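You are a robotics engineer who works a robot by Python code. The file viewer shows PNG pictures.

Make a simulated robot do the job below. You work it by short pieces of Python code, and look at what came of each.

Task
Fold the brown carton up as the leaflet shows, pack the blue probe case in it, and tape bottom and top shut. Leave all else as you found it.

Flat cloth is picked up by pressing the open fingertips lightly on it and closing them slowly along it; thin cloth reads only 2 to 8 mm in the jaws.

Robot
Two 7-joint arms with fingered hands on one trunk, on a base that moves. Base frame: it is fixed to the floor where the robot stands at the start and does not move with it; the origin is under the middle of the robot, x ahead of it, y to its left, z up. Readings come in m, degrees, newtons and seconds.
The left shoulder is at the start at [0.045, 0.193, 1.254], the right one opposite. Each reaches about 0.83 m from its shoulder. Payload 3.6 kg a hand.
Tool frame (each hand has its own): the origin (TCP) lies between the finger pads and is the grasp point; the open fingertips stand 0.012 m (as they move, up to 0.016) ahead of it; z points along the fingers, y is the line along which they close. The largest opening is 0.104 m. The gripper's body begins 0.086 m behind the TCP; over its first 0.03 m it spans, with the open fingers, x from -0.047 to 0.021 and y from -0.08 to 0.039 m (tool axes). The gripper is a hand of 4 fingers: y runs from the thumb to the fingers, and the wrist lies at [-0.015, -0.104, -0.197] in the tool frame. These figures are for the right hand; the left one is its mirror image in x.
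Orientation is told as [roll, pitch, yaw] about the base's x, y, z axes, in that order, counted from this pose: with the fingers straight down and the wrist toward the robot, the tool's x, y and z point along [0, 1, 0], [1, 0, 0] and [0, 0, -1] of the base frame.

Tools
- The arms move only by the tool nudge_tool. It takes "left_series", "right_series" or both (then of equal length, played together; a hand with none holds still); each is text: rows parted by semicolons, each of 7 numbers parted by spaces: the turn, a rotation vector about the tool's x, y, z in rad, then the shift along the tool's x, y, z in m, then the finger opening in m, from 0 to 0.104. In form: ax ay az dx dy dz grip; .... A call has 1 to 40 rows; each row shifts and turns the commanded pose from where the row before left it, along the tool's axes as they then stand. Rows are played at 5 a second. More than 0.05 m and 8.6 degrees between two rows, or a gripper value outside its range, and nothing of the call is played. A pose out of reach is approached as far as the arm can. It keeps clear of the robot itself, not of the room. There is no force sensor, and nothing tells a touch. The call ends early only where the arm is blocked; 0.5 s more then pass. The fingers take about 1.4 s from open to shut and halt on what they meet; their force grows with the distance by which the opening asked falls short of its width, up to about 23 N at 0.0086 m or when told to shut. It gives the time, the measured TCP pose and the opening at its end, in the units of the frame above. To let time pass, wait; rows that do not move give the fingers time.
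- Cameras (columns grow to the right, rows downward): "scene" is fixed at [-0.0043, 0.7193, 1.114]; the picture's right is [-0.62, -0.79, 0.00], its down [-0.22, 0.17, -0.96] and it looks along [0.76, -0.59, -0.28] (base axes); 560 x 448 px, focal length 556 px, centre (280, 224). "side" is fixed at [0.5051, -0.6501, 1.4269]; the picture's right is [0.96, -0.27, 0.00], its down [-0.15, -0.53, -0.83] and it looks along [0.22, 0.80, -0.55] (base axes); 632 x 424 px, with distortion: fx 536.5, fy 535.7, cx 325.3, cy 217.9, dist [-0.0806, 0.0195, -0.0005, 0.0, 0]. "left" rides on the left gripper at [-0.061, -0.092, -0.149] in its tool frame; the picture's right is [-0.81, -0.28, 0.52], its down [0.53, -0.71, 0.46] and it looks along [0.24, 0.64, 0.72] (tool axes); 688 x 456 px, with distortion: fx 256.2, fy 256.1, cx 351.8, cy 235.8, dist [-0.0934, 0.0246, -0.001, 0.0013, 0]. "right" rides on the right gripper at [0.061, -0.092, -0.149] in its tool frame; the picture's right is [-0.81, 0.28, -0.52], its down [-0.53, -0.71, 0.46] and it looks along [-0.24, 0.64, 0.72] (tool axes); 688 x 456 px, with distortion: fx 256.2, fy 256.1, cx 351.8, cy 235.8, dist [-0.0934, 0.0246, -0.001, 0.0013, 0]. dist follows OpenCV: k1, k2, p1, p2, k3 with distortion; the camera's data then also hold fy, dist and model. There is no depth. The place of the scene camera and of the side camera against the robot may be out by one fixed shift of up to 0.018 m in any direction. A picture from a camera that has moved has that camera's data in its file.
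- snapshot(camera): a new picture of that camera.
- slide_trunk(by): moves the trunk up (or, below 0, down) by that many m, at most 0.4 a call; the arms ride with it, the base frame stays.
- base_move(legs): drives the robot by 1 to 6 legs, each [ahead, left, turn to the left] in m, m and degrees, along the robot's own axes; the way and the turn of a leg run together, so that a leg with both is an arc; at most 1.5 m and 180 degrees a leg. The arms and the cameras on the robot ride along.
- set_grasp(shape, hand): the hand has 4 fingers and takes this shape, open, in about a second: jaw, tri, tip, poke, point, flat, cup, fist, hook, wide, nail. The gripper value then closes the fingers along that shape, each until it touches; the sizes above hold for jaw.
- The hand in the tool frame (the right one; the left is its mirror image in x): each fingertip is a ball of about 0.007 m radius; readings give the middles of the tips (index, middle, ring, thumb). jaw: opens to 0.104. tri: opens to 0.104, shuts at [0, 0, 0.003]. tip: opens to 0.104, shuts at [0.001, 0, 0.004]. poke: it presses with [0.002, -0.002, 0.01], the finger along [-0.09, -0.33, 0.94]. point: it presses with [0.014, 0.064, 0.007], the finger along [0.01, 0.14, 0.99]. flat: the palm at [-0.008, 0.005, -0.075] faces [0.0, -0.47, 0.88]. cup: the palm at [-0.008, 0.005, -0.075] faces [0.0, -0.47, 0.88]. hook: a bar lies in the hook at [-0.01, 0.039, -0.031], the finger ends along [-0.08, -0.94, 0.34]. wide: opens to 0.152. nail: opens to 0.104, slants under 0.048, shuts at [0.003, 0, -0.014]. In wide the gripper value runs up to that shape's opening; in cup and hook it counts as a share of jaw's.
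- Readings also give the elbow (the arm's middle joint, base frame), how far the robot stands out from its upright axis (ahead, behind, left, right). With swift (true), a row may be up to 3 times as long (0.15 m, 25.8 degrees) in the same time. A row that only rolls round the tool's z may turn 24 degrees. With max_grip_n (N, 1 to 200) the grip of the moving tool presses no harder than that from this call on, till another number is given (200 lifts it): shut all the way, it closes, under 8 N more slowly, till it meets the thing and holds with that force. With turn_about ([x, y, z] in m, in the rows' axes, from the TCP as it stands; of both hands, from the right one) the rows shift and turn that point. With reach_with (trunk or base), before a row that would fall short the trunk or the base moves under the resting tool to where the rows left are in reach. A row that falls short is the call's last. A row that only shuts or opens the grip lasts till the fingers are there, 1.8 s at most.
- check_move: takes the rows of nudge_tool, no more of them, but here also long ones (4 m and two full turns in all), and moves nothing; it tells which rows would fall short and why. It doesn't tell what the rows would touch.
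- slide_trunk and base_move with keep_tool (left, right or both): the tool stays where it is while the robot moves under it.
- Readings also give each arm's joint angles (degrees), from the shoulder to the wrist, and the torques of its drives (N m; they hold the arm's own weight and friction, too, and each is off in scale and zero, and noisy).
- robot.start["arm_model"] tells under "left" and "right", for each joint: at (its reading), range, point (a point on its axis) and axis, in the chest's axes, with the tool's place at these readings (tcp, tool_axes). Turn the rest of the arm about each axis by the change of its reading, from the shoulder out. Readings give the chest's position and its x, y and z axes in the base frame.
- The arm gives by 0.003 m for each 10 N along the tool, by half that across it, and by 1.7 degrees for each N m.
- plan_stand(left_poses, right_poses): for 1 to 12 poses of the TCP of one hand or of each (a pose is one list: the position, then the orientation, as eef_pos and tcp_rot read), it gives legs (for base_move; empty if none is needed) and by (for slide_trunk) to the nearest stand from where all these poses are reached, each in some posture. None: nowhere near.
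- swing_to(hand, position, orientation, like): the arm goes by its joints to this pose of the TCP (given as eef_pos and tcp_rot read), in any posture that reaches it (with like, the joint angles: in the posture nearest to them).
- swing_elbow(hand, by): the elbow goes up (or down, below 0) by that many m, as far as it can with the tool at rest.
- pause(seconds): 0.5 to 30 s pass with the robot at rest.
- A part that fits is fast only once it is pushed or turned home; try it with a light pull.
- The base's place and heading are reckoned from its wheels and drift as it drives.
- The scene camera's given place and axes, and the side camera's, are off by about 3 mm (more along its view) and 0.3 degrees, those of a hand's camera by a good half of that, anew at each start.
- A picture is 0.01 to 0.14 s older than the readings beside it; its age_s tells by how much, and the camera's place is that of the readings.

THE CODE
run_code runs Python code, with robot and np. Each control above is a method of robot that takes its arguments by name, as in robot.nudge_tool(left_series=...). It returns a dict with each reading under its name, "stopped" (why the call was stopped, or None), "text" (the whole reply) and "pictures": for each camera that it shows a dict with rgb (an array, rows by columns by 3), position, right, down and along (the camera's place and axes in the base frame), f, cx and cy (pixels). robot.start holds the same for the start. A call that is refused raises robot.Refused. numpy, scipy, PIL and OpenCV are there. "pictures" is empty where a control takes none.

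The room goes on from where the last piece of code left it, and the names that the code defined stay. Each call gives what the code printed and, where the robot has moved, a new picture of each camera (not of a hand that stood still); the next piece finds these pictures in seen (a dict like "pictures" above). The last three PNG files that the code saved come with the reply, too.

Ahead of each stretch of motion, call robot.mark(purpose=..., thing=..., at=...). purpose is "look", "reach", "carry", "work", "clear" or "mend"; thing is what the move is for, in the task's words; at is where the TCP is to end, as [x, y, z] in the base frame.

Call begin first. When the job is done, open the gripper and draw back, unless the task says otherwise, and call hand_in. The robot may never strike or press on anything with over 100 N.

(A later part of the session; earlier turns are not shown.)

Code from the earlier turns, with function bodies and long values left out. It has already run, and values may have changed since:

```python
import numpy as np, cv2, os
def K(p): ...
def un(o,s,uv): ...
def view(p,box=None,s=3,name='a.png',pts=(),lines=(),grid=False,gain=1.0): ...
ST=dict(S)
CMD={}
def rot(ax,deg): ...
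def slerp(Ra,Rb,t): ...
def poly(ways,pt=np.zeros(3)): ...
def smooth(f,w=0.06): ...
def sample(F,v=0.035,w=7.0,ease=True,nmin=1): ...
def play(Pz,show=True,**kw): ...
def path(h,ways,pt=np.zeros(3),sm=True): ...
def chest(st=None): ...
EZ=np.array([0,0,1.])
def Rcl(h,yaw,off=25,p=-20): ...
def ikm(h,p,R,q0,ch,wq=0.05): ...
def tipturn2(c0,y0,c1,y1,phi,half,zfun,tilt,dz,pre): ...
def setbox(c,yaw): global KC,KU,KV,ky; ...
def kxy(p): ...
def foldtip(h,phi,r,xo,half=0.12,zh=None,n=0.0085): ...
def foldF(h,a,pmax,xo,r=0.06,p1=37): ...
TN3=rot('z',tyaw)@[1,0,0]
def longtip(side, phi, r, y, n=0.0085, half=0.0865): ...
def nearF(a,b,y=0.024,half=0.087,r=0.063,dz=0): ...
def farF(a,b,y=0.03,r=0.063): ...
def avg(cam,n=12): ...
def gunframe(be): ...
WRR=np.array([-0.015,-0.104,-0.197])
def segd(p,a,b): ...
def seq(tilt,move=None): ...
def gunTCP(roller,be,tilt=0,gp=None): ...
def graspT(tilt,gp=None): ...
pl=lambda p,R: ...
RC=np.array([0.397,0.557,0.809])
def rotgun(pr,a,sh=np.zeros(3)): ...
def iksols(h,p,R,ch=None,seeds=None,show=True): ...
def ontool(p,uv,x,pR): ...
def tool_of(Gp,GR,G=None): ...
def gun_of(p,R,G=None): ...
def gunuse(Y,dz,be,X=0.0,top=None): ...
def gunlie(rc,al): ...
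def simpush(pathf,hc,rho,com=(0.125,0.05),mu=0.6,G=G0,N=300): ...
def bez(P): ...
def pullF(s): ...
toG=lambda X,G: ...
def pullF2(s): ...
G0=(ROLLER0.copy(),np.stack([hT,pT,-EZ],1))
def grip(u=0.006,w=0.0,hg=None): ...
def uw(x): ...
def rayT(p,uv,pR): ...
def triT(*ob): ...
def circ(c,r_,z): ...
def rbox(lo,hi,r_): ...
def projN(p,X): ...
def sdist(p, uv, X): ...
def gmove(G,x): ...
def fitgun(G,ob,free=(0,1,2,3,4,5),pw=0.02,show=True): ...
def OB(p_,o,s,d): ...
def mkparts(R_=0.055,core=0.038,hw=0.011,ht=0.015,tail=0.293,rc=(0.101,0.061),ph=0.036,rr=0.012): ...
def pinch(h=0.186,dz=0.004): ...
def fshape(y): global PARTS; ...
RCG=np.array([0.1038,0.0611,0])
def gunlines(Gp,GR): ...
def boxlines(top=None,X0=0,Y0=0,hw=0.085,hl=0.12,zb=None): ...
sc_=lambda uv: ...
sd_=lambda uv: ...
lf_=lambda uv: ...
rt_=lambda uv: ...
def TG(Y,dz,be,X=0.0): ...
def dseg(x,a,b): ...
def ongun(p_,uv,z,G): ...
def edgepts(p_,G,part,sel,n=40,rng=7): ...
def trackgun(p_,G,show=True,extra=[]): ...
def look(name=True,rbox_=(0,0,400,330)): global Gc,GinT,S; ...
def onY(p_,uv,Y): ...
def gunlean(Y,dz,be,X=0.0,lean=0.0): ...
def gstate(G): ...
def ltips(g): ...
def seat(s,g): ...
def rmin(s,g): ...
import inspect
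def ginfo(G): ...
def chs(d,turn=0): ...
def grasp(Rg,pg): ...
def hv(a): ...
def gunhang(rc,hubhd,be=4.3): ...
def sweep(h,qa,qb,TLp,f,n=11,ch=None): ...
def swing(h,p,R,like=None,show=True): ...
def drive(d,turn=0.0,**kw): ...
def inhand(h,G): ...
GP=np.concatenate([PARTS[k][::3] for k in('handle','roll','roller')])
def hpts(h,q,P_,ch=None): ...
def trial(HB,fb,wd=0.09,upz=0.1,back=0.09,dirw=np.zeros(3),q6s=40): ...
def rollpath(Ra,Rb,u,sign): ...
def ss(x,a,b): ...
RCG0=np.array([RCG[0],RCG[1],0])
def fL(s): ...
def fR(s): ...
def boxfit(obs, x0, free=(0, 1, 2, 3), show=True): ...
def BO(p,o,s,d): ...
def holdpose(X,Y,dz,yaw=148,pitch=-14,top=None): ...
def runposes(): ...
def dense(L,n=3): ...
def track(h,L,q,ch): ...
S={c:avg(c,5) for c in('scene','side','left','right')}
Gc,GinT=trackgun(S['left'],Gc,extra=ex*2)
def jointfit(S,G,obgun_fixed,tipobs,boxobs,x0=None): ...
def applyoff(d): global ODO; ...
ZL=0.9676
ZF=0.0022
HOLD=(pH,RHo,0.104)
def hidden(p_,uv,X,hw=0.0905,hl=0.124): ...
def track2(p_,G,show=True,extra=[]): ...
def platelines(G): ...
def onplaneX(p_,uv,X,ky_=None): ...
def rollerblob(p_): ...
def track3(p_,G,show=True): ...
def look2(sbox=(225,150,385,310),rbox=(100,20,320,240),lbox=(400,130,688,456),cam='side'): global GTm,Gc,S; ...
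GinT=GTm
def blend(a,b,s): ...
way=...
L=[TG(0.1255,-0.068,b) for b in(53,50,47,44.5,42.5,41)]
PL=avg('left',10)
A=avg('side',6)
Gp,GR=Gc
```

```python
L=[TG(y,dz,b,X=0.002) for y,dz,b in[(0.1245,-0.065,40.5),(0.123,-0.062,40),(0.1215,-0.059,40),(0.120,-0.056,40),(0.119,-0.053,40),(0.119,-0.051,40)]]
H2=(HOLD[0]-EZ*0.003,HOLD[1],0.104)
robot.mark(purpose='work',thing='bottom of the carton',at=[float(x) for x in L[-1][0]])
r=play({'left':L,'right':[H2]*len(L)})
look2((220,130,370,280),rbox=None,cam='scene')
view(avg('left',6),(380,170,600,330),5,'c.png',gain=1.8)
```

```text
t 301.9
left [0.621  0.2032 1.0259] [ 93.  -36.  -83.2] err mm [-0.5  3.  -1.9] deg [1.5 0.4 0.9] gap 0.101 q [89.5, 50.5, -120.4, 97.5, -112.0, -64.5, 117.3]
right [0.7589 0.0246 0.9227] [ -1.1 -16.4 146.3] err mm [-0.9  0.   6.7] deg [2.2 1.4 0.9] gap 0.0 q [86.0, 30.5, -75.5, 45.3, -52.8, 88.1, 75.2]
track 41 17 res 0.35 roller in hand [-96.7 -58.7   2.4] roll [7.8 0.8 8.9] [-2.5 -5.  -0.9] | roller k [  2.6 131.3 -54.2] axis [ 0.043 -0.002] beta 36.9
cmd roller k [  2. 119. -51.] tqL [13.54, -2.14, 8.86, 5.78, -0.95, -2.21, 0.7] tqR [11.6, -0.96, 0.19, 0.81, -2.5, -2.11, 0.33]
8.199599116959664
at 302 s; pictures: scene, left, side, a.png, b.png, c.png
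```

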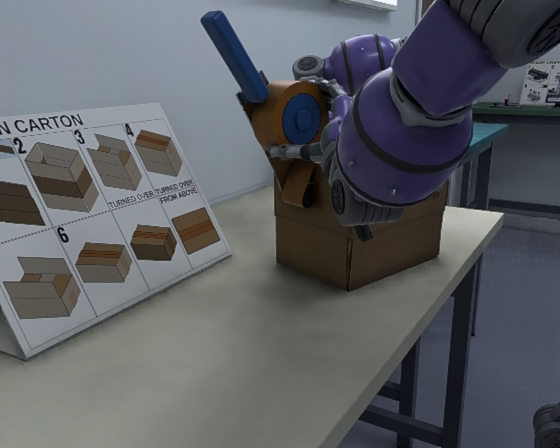

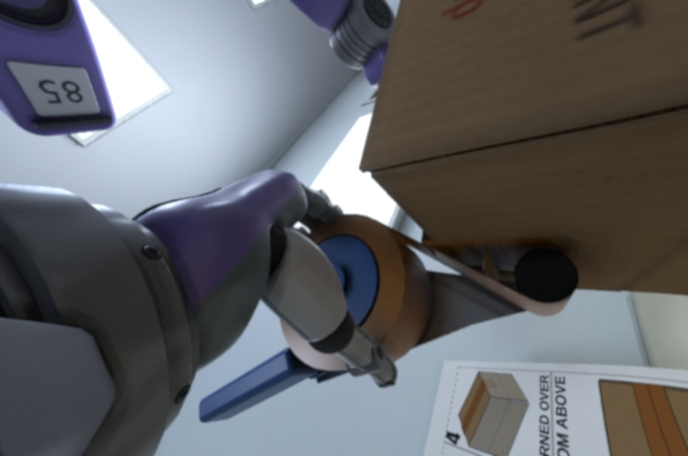

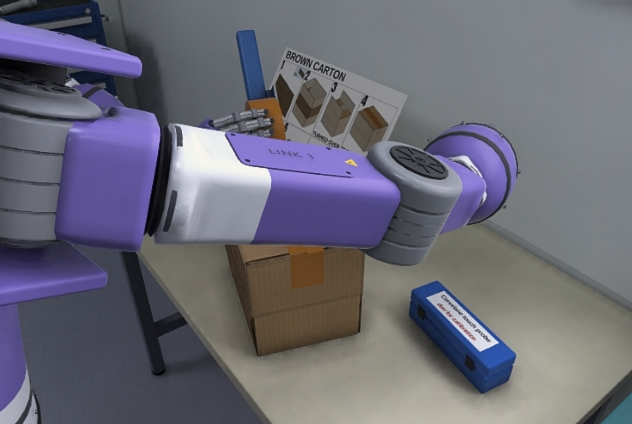

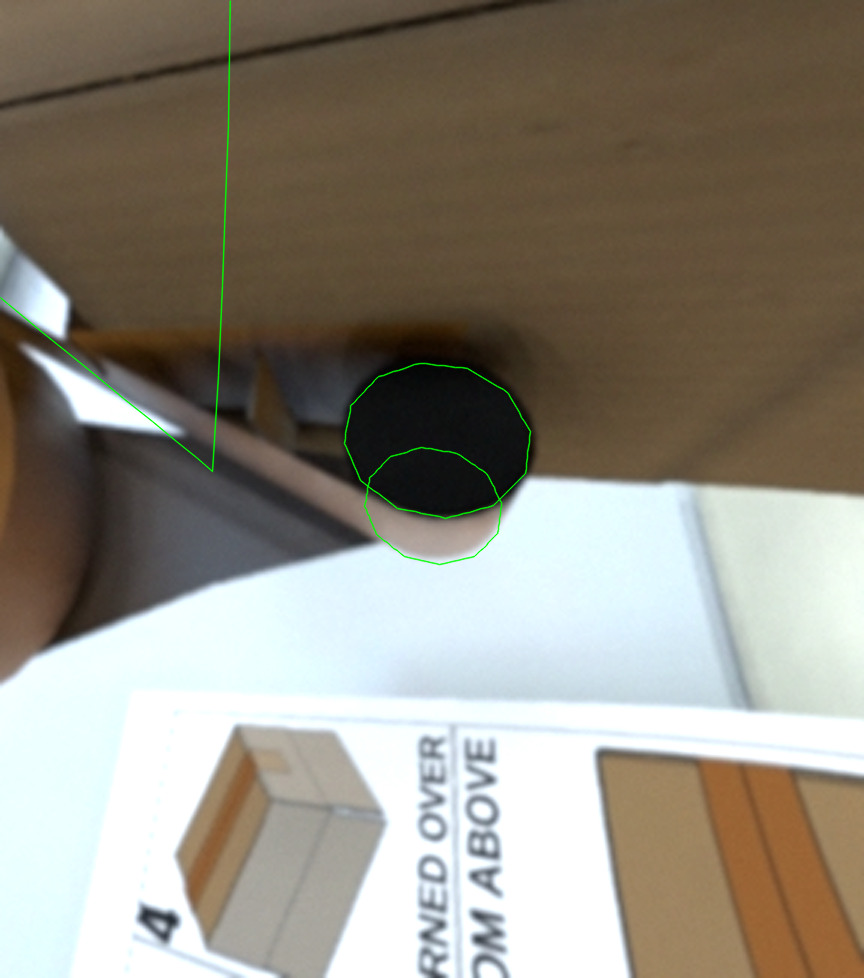

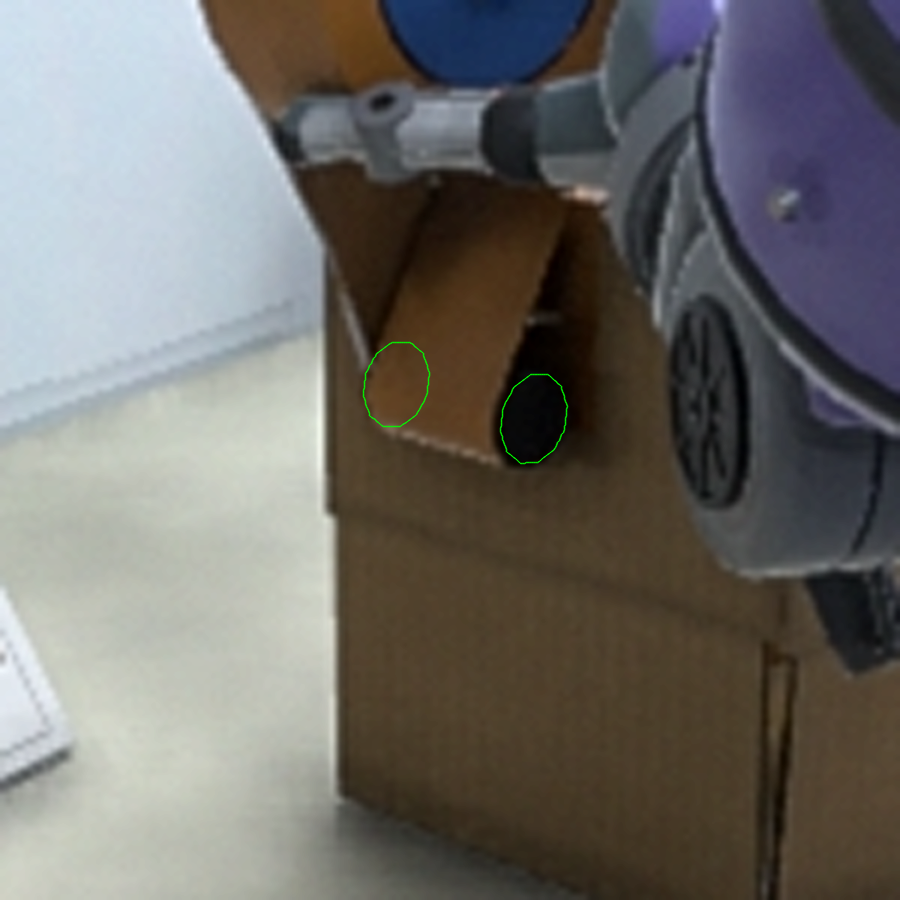

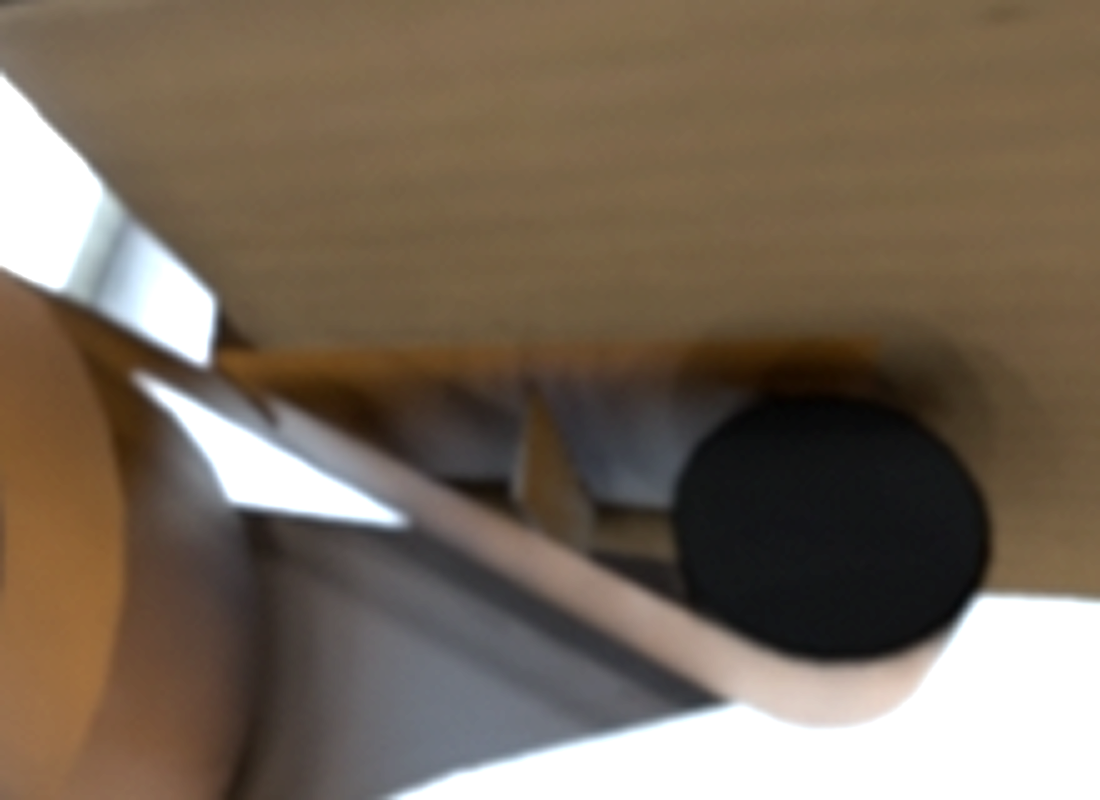

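```python
L=[TG(y,dz,b,X=0.002) for y,dz,b in[(0.119,-0.048,40),(0.1185,-0.045,40),(0.118,-0.042,40),(0.118,-0.039,40),(0.118,-0.038,40)]]
robot.mark(purpose='work',thing='bottom of the carton',at=[float(x) for x in L[-1][0]])
r=play({'left':L})
look2((220,130,370,280),rbox=None,cam='scene')
view(avg('left',6),(380,170,600,330),5,'c.png',gain=1.8)
```

```text
t 303.4
left [0.6187 0.2037 1.038 ] [ 93.  -36.  -83.5] err mm [-2.9  4.5 -2.8] deg [1.5 0.4 0.6] gap 0.101 q [91.0, 51.8, -120.0, 99.8, -111.8, -62.9, 117.4]
right [0.7585 0.0248 0.9226] [ -1.2 -16.5 146.5] err mm [-1.3  0.2  6.6] deg [2.4 1.4 1.1] gap 0.0 q [85.9, 30.5, -75.5, 45.3, -52.7, 88.1, 75.1]
track 39 15 res 0.31 roller in hand [-97.9 -57.    6.3] roll [ 6.8  2.3 11.3] [-2.7 -4.3 -1. ] | roller k [  4.4 130.2 -41.9] axis [0.043 0.01 ] beta 36.9
cmd roller k [  2. 118. -38.] tqL [13.39, -2.72, 8.81, 6.31, -0.97, -2.07, 0.78] tqR [12.23, -0.3, 0.43, 0.7, -2.65, -2.29, 0.38]
5.196753263462037
at 303 s; pictures: scene, left, side, a.png, b.png, c.png
```

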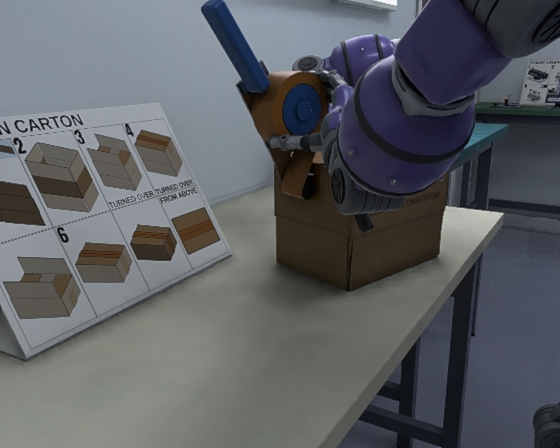

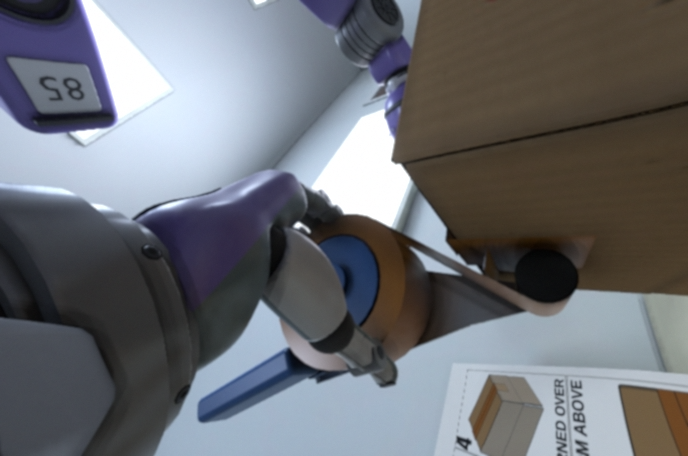

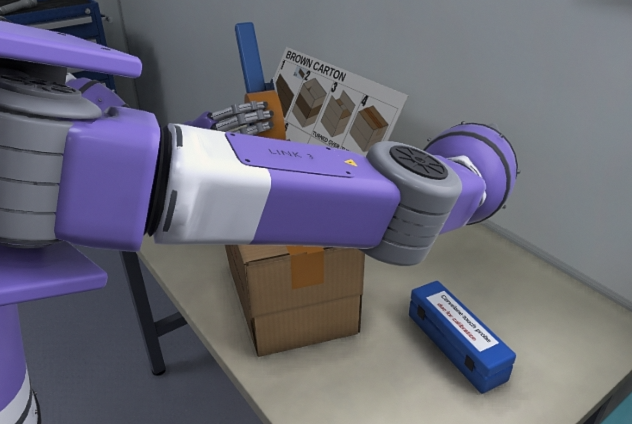

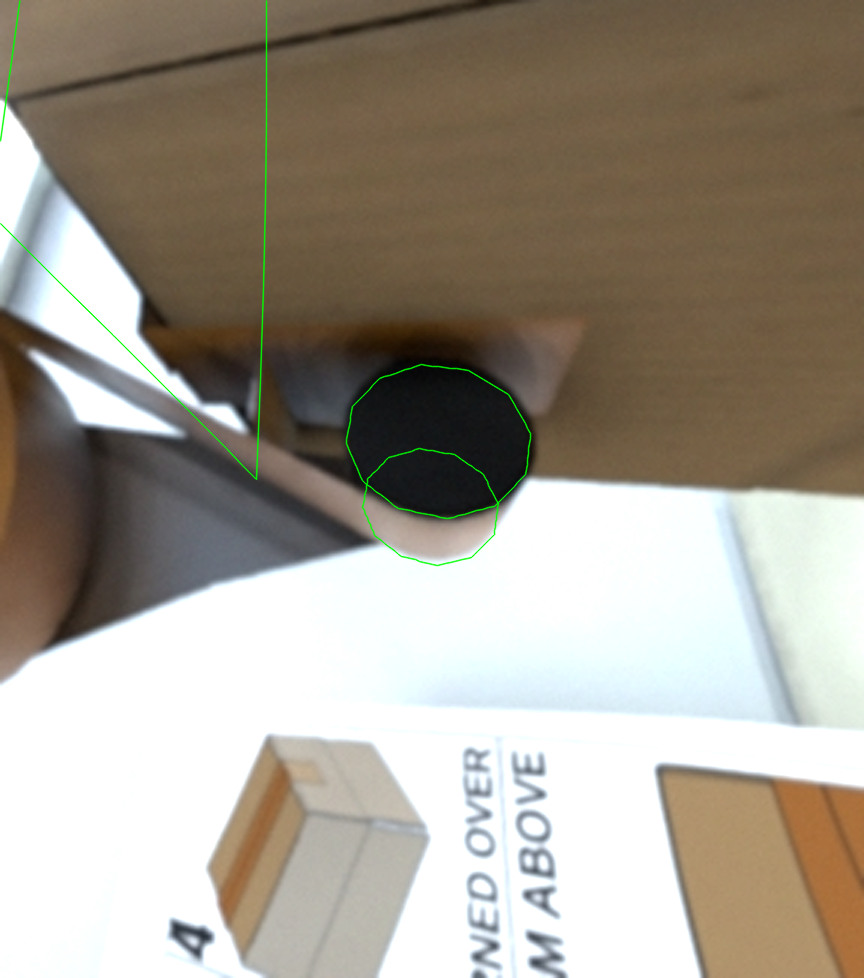

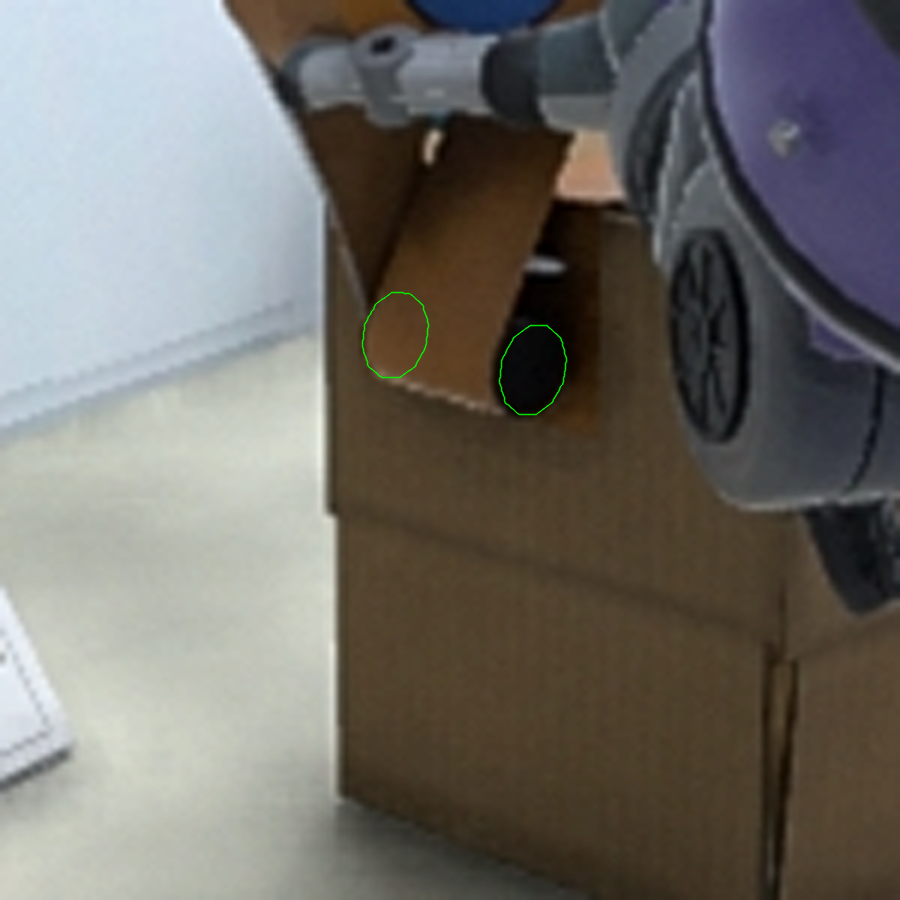

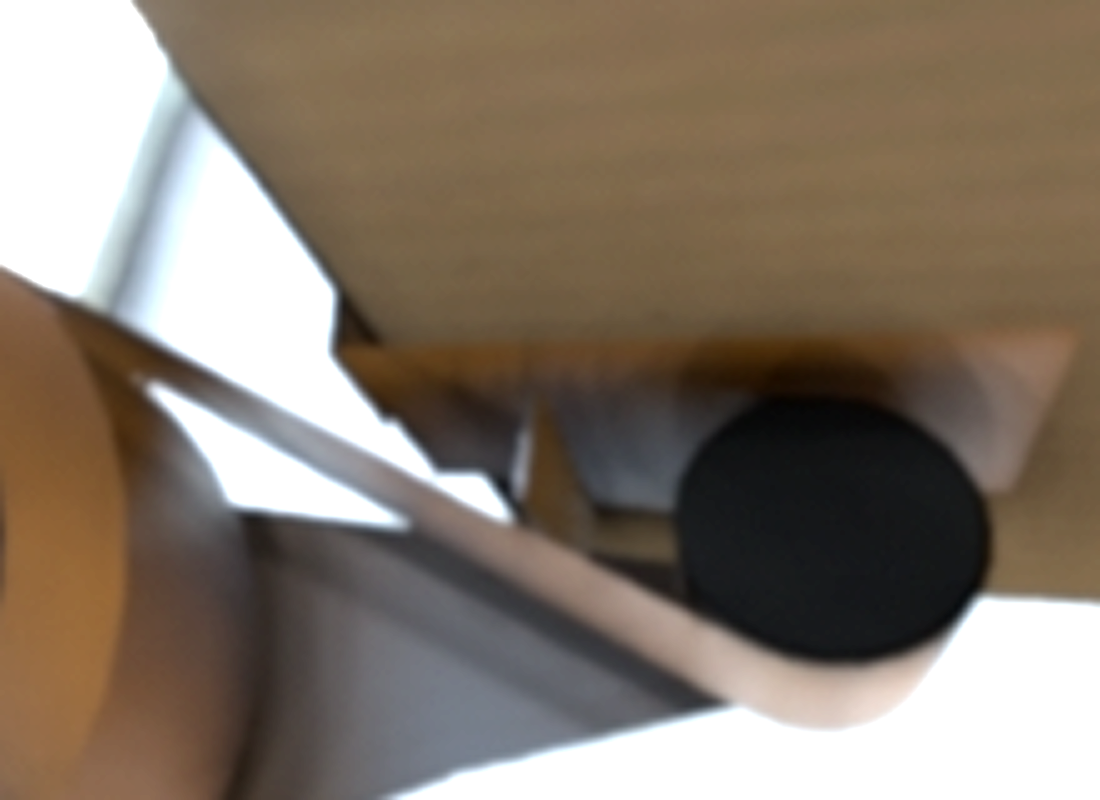

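```python
L=[TG(y,dz,b,X=0.002) for y,dz,b in[(0.124,-0.040,39),(0.131,-0.045,38),(0.137,-0.053,37),(0.143,-0.063,36),(0.149,-0.073,36),(0.152,-0.079,36)]]
robot.mark(purpose='work',thing='bottom of the carton',at=[float(x) for x in L[-1][0]])
r=play({'left':L})
look2((220,130,370,280),rbox=None,cam='scene')
view(avg('left',6),(380,170,600,330),5,'c.png',gain=1.8)
```

```text
t 305.9
left [0.62   0.2263 1.0018] [ 93.6 -33.4 -84.2] err mm [-1.1  0.9  1.1] deg [0.2 0.1 0.2] gap 0.1005 q [87.6, 48.6, -121.0, 88.7, -116.3, -68.2, 121.8]
right [0.7584 0.0243 0.9227] [ -1.2 -16.5 146.4] err mm [-1.4 -0.3  6.7] deg [2.4 1.4 1. ] gap 0.0 q [85.9, 30.5, -75.5, 45.3, -52.8, 88.0, 75.2]
track 47 23 res 0.37 roller in hand [-103.3  -54.2   -1. ] roll [2.8 1.7 9.9] [-2.7 -7.4 -2.9] | roller k [  0.2 151.7 -81.8] axis [ 0.004 -0.027] beta 36.3
cmd roller k [  2. 152. -79.] tqL [13.63, 1.64, 7.85, 1.56, 0.11, -1.76, -0.01] tqR [11.66, -0.25, 0.18, 0.49, -2.74, -2.2, 0.31]
4.832021306598813
at 306 s; pictures: scene, left, side, a.png, b.png, c.png
```

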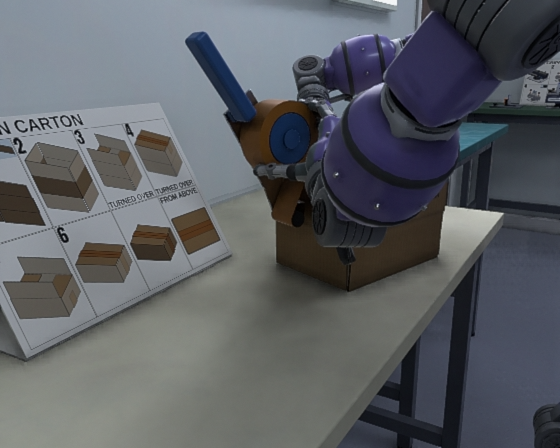

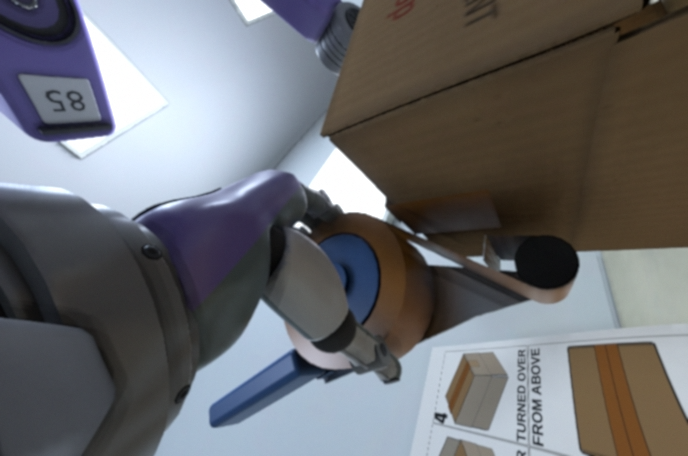

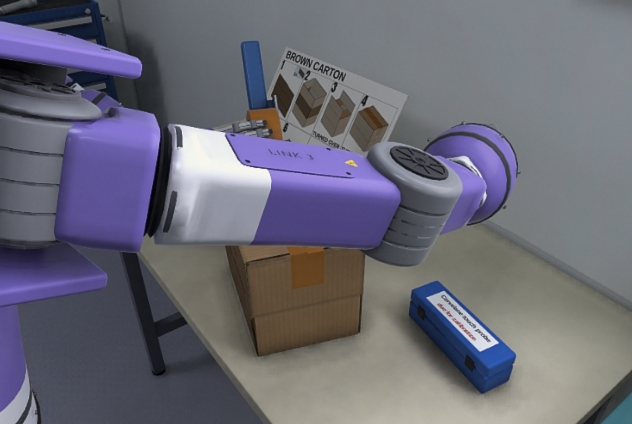

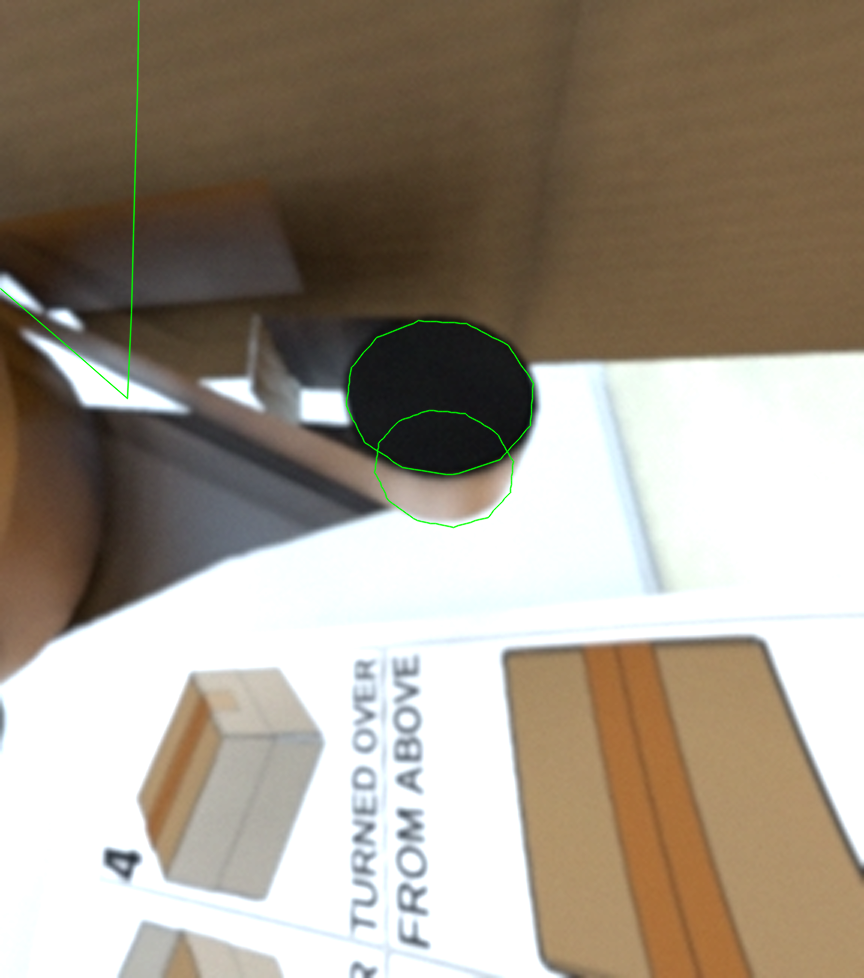

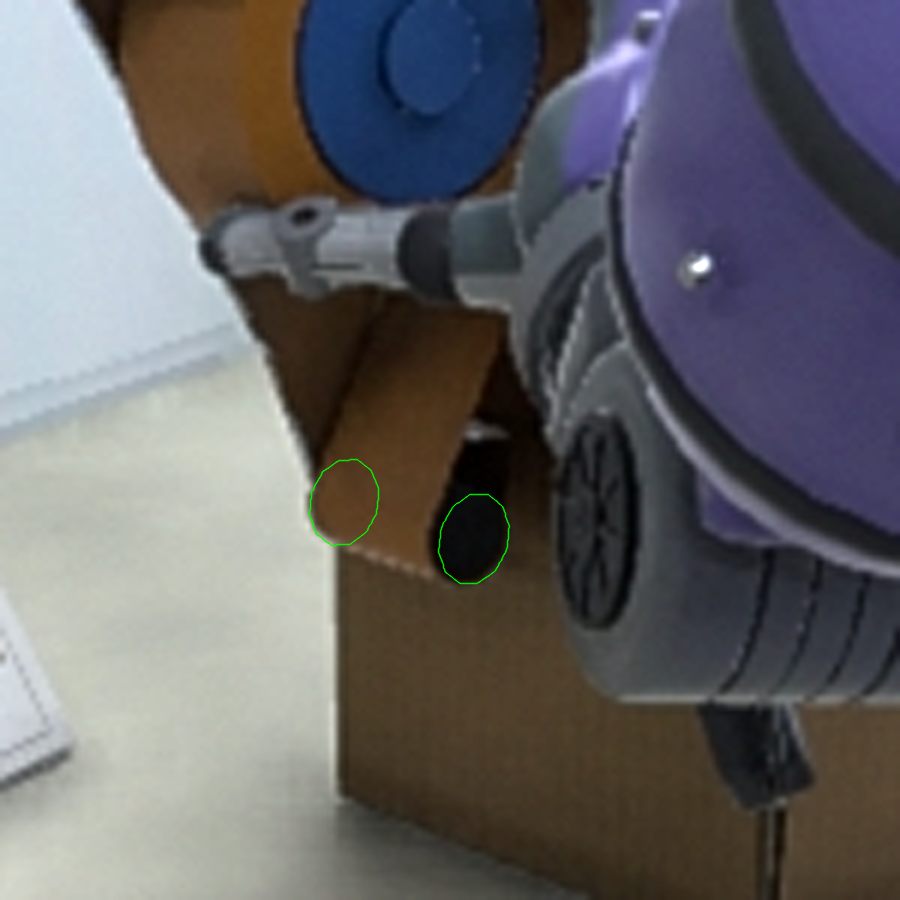

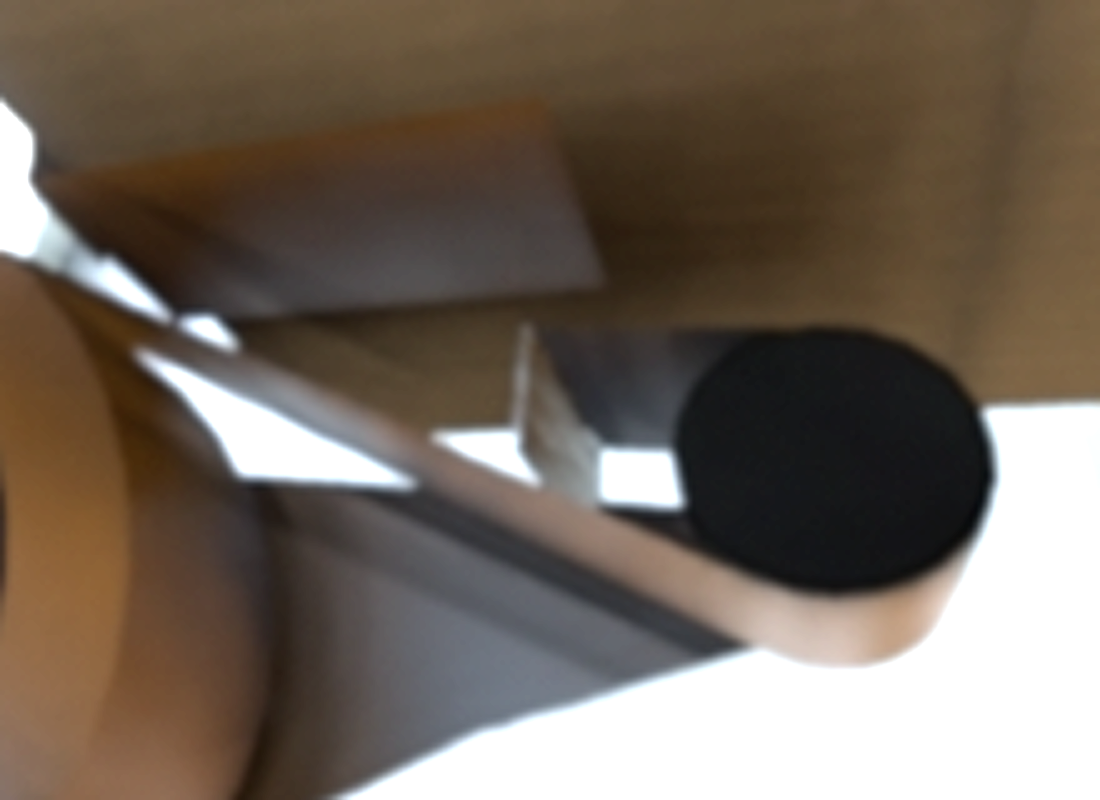

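```python
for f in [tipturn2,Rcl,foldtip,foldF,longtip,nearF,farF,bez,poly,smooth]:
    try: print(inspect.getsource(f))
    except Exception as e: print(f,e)
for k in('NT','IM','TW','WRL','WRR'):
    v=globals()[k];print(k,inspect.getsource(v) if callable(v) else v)
for uv,X in[((545,100),-0.022),((605,287),0.026),((45,185),-0.022)]:
    print(np.round(onplaneX(S['left'],un((380,170),5,uv),X)*1000,1))
```

```text
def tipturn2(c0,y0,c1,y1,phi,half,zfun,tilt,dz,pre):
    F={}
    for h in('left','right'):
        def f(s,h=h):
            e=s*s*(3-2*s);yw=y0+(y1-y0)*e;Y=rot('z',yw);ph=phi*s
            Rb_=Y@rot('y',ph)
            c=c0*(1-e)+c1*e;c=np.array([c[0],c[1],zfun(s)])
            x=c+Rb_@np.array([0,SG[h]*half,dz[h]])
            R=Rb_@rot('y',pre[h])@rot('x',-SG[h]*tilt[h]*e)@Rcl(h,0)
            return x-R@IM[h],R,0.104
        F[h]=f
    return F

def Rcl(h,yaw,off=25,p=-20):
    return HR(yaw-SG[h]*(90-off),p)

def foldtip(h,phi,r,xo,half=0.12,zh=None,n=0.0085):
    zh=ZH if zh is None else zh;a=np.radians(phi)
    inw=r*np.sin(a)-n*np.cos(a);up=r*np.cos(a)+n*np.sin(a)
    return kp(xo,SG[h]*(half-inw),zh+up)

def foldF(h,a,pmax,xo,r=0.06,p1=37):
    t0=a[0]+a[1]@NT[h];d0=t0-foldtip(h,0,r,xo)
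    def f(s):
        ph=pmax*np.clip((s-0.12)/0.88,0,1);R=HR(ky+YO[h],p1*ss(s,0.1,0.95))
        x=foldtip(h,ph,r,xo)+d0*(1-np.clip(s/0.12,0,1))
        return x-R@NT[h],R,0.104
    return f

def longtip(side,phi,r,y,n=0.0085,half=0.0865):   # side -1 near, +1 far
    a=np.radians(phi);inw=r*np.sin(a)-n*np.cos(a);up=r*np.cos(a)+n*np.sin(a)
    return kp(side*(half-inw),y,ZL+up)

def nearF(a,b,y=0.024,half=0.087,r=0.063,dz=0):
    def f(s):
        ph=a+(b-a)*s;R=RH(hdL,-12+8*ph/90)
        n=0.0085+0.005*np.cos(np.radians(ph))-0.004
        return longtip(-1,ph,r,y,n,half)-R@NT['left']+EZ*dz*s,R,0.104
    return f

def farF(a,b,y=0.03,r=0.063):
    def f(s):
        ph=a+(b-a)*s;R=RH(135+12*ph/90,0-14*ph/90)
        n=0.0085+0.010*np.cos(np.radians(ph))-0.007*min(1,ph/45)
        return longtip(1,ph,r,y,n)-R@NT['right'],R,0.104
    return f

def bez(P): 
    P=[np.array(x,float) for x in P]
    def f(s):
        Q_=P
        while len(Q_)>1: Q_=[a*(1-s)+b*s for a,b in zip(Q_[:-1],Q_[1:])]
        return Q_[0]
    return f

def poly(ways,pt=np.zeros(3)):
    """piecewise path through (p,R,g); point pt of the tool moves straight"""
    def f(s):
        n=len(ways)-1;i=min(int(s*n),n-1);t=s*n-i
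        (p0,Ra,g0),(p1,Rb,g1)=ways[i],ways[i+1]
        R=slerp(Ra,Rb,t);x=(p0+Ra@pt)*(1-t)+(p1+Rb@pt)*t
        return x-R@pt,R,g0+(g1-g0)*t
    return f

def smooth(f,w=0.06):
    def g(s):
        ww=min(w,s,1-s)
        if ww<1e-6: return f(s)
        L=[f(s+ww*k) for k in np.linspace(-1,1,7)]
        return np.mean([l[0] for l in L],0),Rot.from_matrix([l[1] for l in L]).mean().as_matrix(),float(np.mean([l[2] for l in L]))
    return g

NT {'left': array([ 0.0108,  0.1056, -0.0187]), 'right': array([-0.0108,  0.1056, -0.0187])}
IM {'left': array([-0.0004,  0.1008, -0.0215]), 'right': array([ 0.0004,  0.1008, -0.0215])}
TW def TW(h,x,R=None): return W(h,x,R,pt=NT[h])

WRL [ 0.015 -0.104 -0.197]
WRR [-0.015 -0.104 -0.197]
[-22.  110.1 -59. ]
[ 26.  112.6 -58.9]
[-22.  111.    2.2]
at 306 s; pictures: none, as the robot has not moved
```

```python
SG={'left':1,'right':-1}
GinT=GTm
def gunflat(rc,hd,z=0.809):
    h_=hv(hd);GR=np.stack([h_,np.cross(-EZ,h_),-EZ],1);return np.array([rc[0],rc[1],z])-GR@RCG0,GR
print(gunflat(RC[:2],np.degrees(np.arctan2(-0.837,0.548))),G0[0])
qL=np.array(ST['left_joint angles']);pL,RL,_=CMD['left']
for rc,hd in [((0.44,0.44),60),((0.43,0.47),90),((0.43,0.48),120),((0.43,0.49),150),((0.42,0.50),184)]:
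    Gk=gunflat(rc,hd);pk,Rk=tool_of(*Gk)
    w1=(pL+np.array([-0.01,0.05,0.03]),RL,0.0)
    w2=(pk*0.6+pL*0.4+EZ*0.09,slerp(RL,Rk,0.55),0.0)
    F=path('left',[w1,w2,(pk+EZ*0.04,Rk,0.0),(pk,Rk,0.0)])
    Pz=sample({'left':F},v=0.03,w=7);Q,em=track('left',Pz['left'],qL,chest())
    X=np.array([(lambda G:G[0]+GP@G[1].T)(gun_of(a,R)) for a,R,_ in Pz['left']])
    print(hd,len(Q),'end',np.round(Q[-1]),'q5',Q[:,4].min().round(),Q[:,4].max().round(),'q6',Q[:,5].min().round(),Q[:,5].max().round(),'q7',Q[:,6].min().round(),Q[:,6].max().round(),round(em,1),'nmax',(X@TN3).max().round(3),'roller n',(Gk[0]@TN3).round(3))
```

```text
(array([0.3913, 0.6773, 0.809 ]), array([[ 0.5478, -0.8366, -0.    ],
       [-0.8366, -0.5478, -0.    ],
       [ 0.    ,  0.    , -1.    ]])) [0.3928 0.6755 0.809 ]
60 17 end [  87.   61. -103.   66.  -43.   41.   85.] q5 -135.0 -43.0 q6 -69.0 42.0 q7 85.0 172.0 79.3 nmax 0.761 roller n 0.46
90 18 end [  94.   65. -116.   75.  -55.   20.  123.] q5 -118.0 -55.0 q6 -69.0 21.0 q7 123.0 172.0 13.0 nmax 0.749 roller n 0.485
120 20 end [ 112.   58. -144.   83.   40.  -14.   65.] q5 -118.0 43.0 q6 -69.0 -14.0 q7 64.0 130.0 0.0 nmax 0.746 roller n 0.537
150 23 end [  99.   59. -122.   83.   41.  -41.   81.] q5 -118.0 42.0 q6 -69.0 -41.0 q7 80.0 128.0 0.0 nmax 0.745 roller n 0.603
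184 26 end [ 84.  54. -96.  75.  43. -67.  95.] q5 -118.0 44.0 q6 -78.0 -66.0 q7 95.0 128.0 0.0 nmax 0.745 roller n 0.663
at 306 s; pictures: none, as the robot has not moved
```

```python
R00=np.array([[0,1,0],[0,0,1],[1,0,0.]])   # columns x=(0,0,1), y=(1,0,0), z=(0,1,0)
print(R00[:,0],R00[:,1],R00[:,2],np.linalg.det(R00))
def Rflip(yaw,om,tilt=0): return rot('z',yaw)@rot('y',om)@R00@rot('y',tilt)
print(Rflip(0,0,15)[:,2])
def flipR(s,c0,y0,c1,y1,om0,half,t0,t1,lift,g=0.06):
    e=s*s*(3-2*s);yw=y0+(y1-y0)*e;c=c0*(1-e)+c1*e
    z=np.interp(s,[0,0.12,0.3,0.6,0.85,1],[c0[2],c0[2]+lift*0.9,c0[2]+lift,c0[2]+lift*0.3,c1[2]+0.05,c1[2]])
    u=np.clip((s-0.04)/0.9,0,1);om=om0-180*u
    R=Rflip(yw,om,t0+(t1-t0)*u);x=np.array([c[0],c[1],z])+rot('z',yw)@[0,-half,0]
    return x-R[:,2]*0.003,R,g
c0=np.array([0.632,0.055,0.905]);c1=np.array([0.605,0.04,0.843])
qR=np.array(ST['right_joint angles'])
for om0,t0,t1 in[(180,0,-15),(165,0,-15),(150,0,-15),(165,10,-20)]:
    Lr=[flipR(s,c0,3.5,c1,0,om0,0.131,t0,t1,0.05) for s in np.linspace(0,1,31)]
    pre_=(Lr[0][0]-Lr[0][1][:,2]*0.04,Lr[0][1],0.06)
    Pz=sample({'right':path('right',[(CMD['right'][0]+np.array([0.01,-0.03,0.05]),CMD['right'][1],0.1),(np.array([0.69,-0.14,0.97]),slerp(CMD['right'][1],pre_[1],0.65),0.08),pre_])},v=0.03,w=7)
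    Q,em=track('right',Pz['right']+Lr,qR,chest());n0=len(Pz['right'])
    print(om0,t0,t1,'err',round(em,1),'maxstep',np.abs(np.diff(Q,axis=0)).max().round());print(np.round(Q[[n0//2,n0,n0+8,n0+15,n0+22,-1]]))
```

```text
[0. 0. 1.] [1. 0. 0.] [0. 1. 0.] 1.0
[0.     0.9659 0.2588]
180 0 -15 err 0.0 maxstep 28.0
[[  59.   74.  -61.   95.  -31.   69.   26.]
 [  41.   59.  -60.   82.  -19.   76.  -35.]
 [  38.   77.  -54.  111.  -35.   48.  -56.]
 [  34.   83.  -61.  126.  -74.   12.  -62.]
 [ -21.   53.   -9.  131. -164.   18.  -42.]
 [ -21.   26.   -8.  111. -164.  -11. -101.]]
165 0 -15 err 0.1 maxstep 32.0
[[  63.   74.  -63.   97.  -38.   67.   30.]
 [  43.   64.  -62.   89.  -24.   67.  -44.]
 [  41.   81.  -59.  117.  -41.   36.  -62.]
 [   7.   81.  -36.  130. -139.   10.  -14.]
 [ -24.   39.   -5.  129. -164.   14.  -65.]
 [ -19.   24.  -10.  105. -164.  -25. -114.]]
150 0 -15 err 0.1 maxstep 35.0
[[  64.   77.  -64.  102.  -42.   63.   23.]
 [  45.   69.  -66.   97.  -28.   56.  -52.]
 [  44.   84.  -65.  123.  -52.   24.  -64.]
 [ -12.   71.  -17.  133. -164.   16.  -10.]
 [ -25.   31.   -4.  126. -164.    4.  -84.]
 [ -16.   24.  -13.   97. -164.  -39. -125.]]
165 10 -20 err 0.1 maxstep 28.0
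[[  65.   75.  -65.  100.  -41.   66.   32.]
 [  47.   69.  -66.   98.  -28.   58.  -33.]
 [  45.   83.  -64.  122.  -47.   28.  -52.]
 [   2.   80.  -32.  131. -151.   11.   -2.]
 [ -24.   40.   -5.  130. -164.   15.  -65.]
 [ -21.   22.   -8.  109. -164.  -18. -118.]]
at 306 s; pictures: none, as the robot has not moved
```

```python
for om0,t0,t1 in[(180,-20,-20),(165,-25,-25),(150,-25,-25),(165,-35,-35),(180,-30,-30)]:
    Lr=[flipR(s,c0,3.5,c1,0,om0,0.131,t0,t1,0.05) for s in np.linspace(0,1,31)]
    pre_=(Lr[0][0]-KV*0.04,Lr[0][1],0.06)
    Pz=sample({'right':path('right',[(CMD['right'][0]+np.array([0.01,-0.03,0.05]),CMD['right'][1],0.1),(np.array([0.69,-0.14,0.97]),slerp(CMD['right'][1],pre_[1],0.65),0.08),pre_])},v=0.03,w=7)
    Q,em=track('right',Pz['right']+Lr,qR,chest());n0=len(Pz['right'])
    print(om0,t0,t1,'err',round(em,1),'maxstep',np.abs(np.diff(Q,axis=0)).max().round(),'wrist',np.round(Lr[0][0]+Lr[0][1]@WRR,2),np.round(Lr[-1][0]+Lr[-1][1]@WRR,2));print(np.round(Q[[n0,n0+8,n0+15,n0+22,-1]]))
```

```text
180 -20 -20 err 0.0 maxstep 24.0 wrist [ 0.76 -0.26  0.85] [ 0.5  -0.28  0.9 ]
[[  38.   47.  -54.   64.  -17.   95.  -50.]
 [  36.   66.  -47.   96.  -34.   68.  -68.]
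 [  29.   79.  -48.  119.  -61.   31.  -80.]
 [ -15.   64.  -15.  133. -164.   22.  -36.]
 [ -23.   24.   -7.  115. -164.   -4. -104.]]
165 -25 -25 err 0.0 maxstep 22.0 wrist [ 0.77 -0.26  0.86] [ 0.49 -0.28  0.88]
[[  40.   47.  -54.   64.  -23.   95.  -63.]
 [  38.   67.  -47.   99.  -41.   65.  -76.]
 [  31.   81.  -51.  123.  -79.   26.  -76.]
 [ -20.   50.   -6.  135. -164.   29.  -62.]
 [ -23.   19.   -6.  113. -164.  -11. -123.]]
150 -25 -25 err 0.0 maxstep 23.0 wrist [ 0.78 -0.26  0.9 ] [ 0.48 -0.28  0.85]
[[  42.   52.  -55.   71.  -28.   87.  -71.]
 [  39.   73.  -50.  107.  -47.   54.  -81.]
 [  28.   83.  -52.  130. -119.   18.  -49.]
 [ -24.   32.   -1.  134. -164.   23.  -89.]
 [ -21.   19.   -9.  106. -164.  -27. -134.]]
165 -35 -35 err 0.0 maxstep 19.0 wrist [ 0.78 -0.24  0.83] [ 0.48 -0.26  0.92]
[[  42.   38.  -52.   50.  -25.  108.  -70.]
 [  40.   60.  -45.   90.  -44.   79.  -81.]
 [  32.   76.  -44.  119.  -76.   41.  -83.]
 [ -11.   62.  -14.  138. -164.   38.  -55.]
 [ -25.   12.   -2.  120. -163.    3. -134.]]
180 -30 -30 err 0.0 maxstep 19.0 wrist [ 0.75 -0.25  0.82] [ 0.5  -0.27  0.93]
[[  39.   39.  -51.   52.  -17.  107.  -57.]
 [  38.   58.  -45.   86.  -36.   81.  -73.]
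 [  30.   74.  -43.  113.  -62.   46.  -85.]
 [   1.   75.  -28.  134. -156.   27.  -37.]
 [ -24.   20.   -3.  123. -164.   12. -113.]]
at 306 s; pictures: none, as the robot has not moved
```

```python
def flipR2(s,c0,y0,c1,y1,om0,dom,half,t0,t1,lift=0.05,g=0.06):
    e=s*s*(3-2*s);yw=y0+(y1-y0)*e;c=c0*(1-e)+c1*e
    z=np.interp(s,[0,0.12,0.3,0.6,0.85,1],[c0[2],c0[2]+lift*0.9,c0[2]+lift,c0[2]+lift*0.3,c1[2]+0.05,c1[2]])
    u=np.clip((s-0.04)/0.9,0,1);om=om0+dom*u
    R=Rflip(yw,om,t0+(t1-t0)*u);x=np.array([c[0],c[1],z])+rot('z',yw)@[0,-half,0]
    return x-R[:,2]*0.003,R,g
for om0,dom,t0,t1 in[(180,-180,-10,-15),(160,-180,-20,-20),(-40,180,-15,10),(-30,180,-10,20)]:
    Lr=[flipR2(s,c0,3.5,c1,0,om0,dom,0.131,t0,t1) for s in np.linspace(0,1,31)]
    print('==',om0,dom,t0,t1,'wrist',np.round(Lr[0][0]+Lr[0][1]@WRR,2),np.round(Lr[-1][0]+Lr[-1][1]@WRR,2))
    seen_=[]
    for sd in [[25,30,-10,85,-50,70,-60],[25,20,10,85,-70,70,-60],[30,45,-35,85,-30,70,-50],[25,30,-10,85,130,-70,120],[25,20,10,85,110,-70,120],[0,20,0,110,-60,40,120],[0,30,-10,110,120,-40,-60],[0,20,0,110,-60,40,-170]]:
        q,e,pts=ikm('right',*Lr[0][:2],np.array(sd,float),chest(),wq=0.05)
        if e>2 or any(np.abs(q-x).max()<8 for x in seen_): continue
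        seen_.append(q);Q,em=track('right',Lr,q,chest())
        print(np.round(q),'elb',np.round(pts[3],2),'->',np.round(Q[15]),np.round(Q[-1]),'err',round(em,1),'step',np.abs(np.diff(Q,axis=0)).max().round(),'min|q6|',np.abs(Q[:,5]).min().round())
```

```text
== 180 -180 -10 -15 wrist [ 0.76 -0.27  0.89] [ 0.5  -0.29  0.88]
[ 23.  41. -22.  74. -40.  94. -28.] elb [ 0.55 -0.42  1.01] -> [ -6.  55.  -1. 124. -90.  50. -61.] [ -21.   26.   -8.  111. -163.  -11. -101.] err 0.0 step 7.0 min|q6| 1.0
[ 21.  35. -11.  74. -48.  98. -23.] elb [ 0.53 -0.41  1.  ] -> [ -5.  41.   7. 123. -96.  64. -62.] [ -21.   28.  -11.  111. -149.  -12. -114.] err 0.0 step 8.0 min|q6| 1.0
[ 30.  49. -41.  74. -27.  88. -37.] elb [ 0.58 -0.43  1.04] -> [ 11.  78. -32. 124. -72.  24. -68.] [ -21.   26.   -8.  111. -164.  -11. -101.] err 0.0 step 19.0 min|q6| 1.0
[ 23.  41. -22.  74. 140. -94. 152.] elb [ 0.55 -0.42  1.01] -> [ -6.  55.  -1. 123.  90. -50. 119.] [-21.  26.  -8. 111.  17.  11.  79.] err 0.0 step 7.0 min|q6| 1.0
== 160 -180 -20 -20 wrist [ 0.77 -0.26  0.89] [ 0.49 -0.28  0.86]
[ 26.  40. -22.  72. -46.  96. -49.] elb [ 0.55 -0.41  1.01] -> [  -8.   55.    0.  128. -103.   47.  -70.] [ -21.   22.   -9.  107. -164.  -23. -122.] err 0.0 step 8.0 min|q6| 2.0
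[ 24.  35. -14.  72. -53. 100. -45.] elb [ 0.54 -0.4   1.  ] -> [  -7.   43.    6.  128. -106.   59.  -74.] [ -21.   22.   -9.  107. -164.  -23. -122.] err 0.0 step 8.0 min|q6| 2.0
[ 32.  48. -39.  72. -34.  90. -56.] elb [ 0.58 -0.42  1.04] -> [   9.   79.  -31.  128. -100.   21.  -60.] [ -21.   22.   -9.  107. -164.  -23. -122.] err 0.0 step 18.0 min|q6| 2.0
[ 26.  40. -22.  72. 134. -96. 131.] elb [ 0.55 -0.41  1.01] -> [ -8.  55.   0. 128.  77. -47. 110.] [-21.  18.  -6. 107.   4.  22.  69.] err 0.0 step 8.0 min|q6| 1.0
[  24.   35.  -14.   72.  127. -100.  135.] elb [ 0.54 -0.4   1.  ] -> [ -7.  43.   6. 128.  74. -59. 106.] [-21.  21.  -8. 107.  15.  23.  59.] err 0.0 step 8.0 min|q6| 2.0
== -40 180 -15 10 wrist [ 0.55 -0.28  0.87] [ 0.65 -0.29  0.95]
[  -9.   39.  -22.  104. -145.  -41. -141.] elb [ 0.43 -0.49  1.02] -> [ -18.   18.   12.  133. -122.   47.  -88.] [ -2.  22.  11. 108. -96.  84. -27.] err 0.0 step 9.0 min|q6| 2.0
[ -2.  49. -36. 104.  51.  49.  27.] elb [ 0.48 -0.5   1.04] -> [ -7.  73. -30. 133. 146.  21.  35.] [ 60.  73. -98. 108. 164. -26. 110.] err 0.0 step 17.0 min|q6| 0.0
[ -7. -11.  25. 104. 119. -56. -68.] elb [ 0.28 -0.31  0.97] -> [-13.  -1.  22. 133.  58. -65.  78.] [   4.    3.   25.  108.   70. -104.  149.] err 0.0 step 14.0 min|q6| 32.0
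[-11.  -1.  16. 104. -47.  46. 103.] elb [ 0.29 -0.36  0.97] -> [-19.  60. -12. 133.   2. -17. 172.] [  7.  62. -31. 108. 120. -41. 143.] err 0.0 step 19.0 min|q6| 1.0
[-12.   2.  13. 104. 137. -44. -80.] elb [ 0.3  -0.37  0.97] -> [-15.  66. -18. 133. 164.  18.  13.] [ 60.  73. -98. 108. 164. -26. 110.] err 0.0 step 17.0 min|q6| 0.0
[  -4.   46.  -31.  104. -133.  -46. -150.] elb [ 0.46 -0.5   1.03] -> [ -10.   71.  -26.  133.  -30.  -20. -150.] [  96.   65. -144.  108.   27.   27. -107.] err 0.1 step 33.0 min|q6| 0.0
== -30 180 -10 20 wrist [ 0.55 -0.28  0.87] [ 0.65 -0.27  0.97]
[  -9.   40.  -22.  105. -144.  -38. -131.] elb [ 0.43 -0.5   1.02] -> [ -20.   16.   11.  134. -123.   46.  -76.] [  -1.   20.   12.  112. -100.   89.   -9.] err 0.0 step 8.0 min|q6| 2.0
[ -0.  51. -38. 104.  55.  47.  36.] elb [ 0.49 -0.5   1.05] -> [ -5.  73. -33. 134. 145.  23.  48.] [  77.   72. -115.  112.  164.  -22.  127.] err 0.1 step 22.0 min|q6| 1.0
[ -8.  -9.  24. 105. 117. -54. -55.] elb [ 0.28 -0.32  0.96] -> [-14.  -3.  21. 134.  57. -64.  90.] [   6.    1.   25.  112.   66. -109.  165.] err 0.0 step 13.0 min|q6| 33.0
[-12.   3.  13. 105. -46.  42. 114.] elb [ 0.3  -0.38  0.97] -> [-20.  56. -10. 134.  11. -18. 172.] [  3.  57. -20. 112. 106. -49. 169.] err 0.0 step 8.0 min|q6| 1.0
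[-12.   5.  11. 104. 138. -41. -69.] elb [ 0.3  -0.39  0.97] -> [-15.  65. -19. 134. 164.  19.  24.] [  77.   72. -115.  112.  164.  -22.  127.] err 0.1 step 22.0 min|q6| 1.0
[  -4.   48.  -32.  105. -131.  -44. -140.] elb [ 0.47 -0.5   1.04] -> [  -9.   71.  -28.  134.  -31.  -22. -138.] [  99.   66. -143.  112.   16.   22.  -81.] err 0.4 step 53.0 min|q6| 4.0
at 306 s; pictures: none, as the robot has not moved
```

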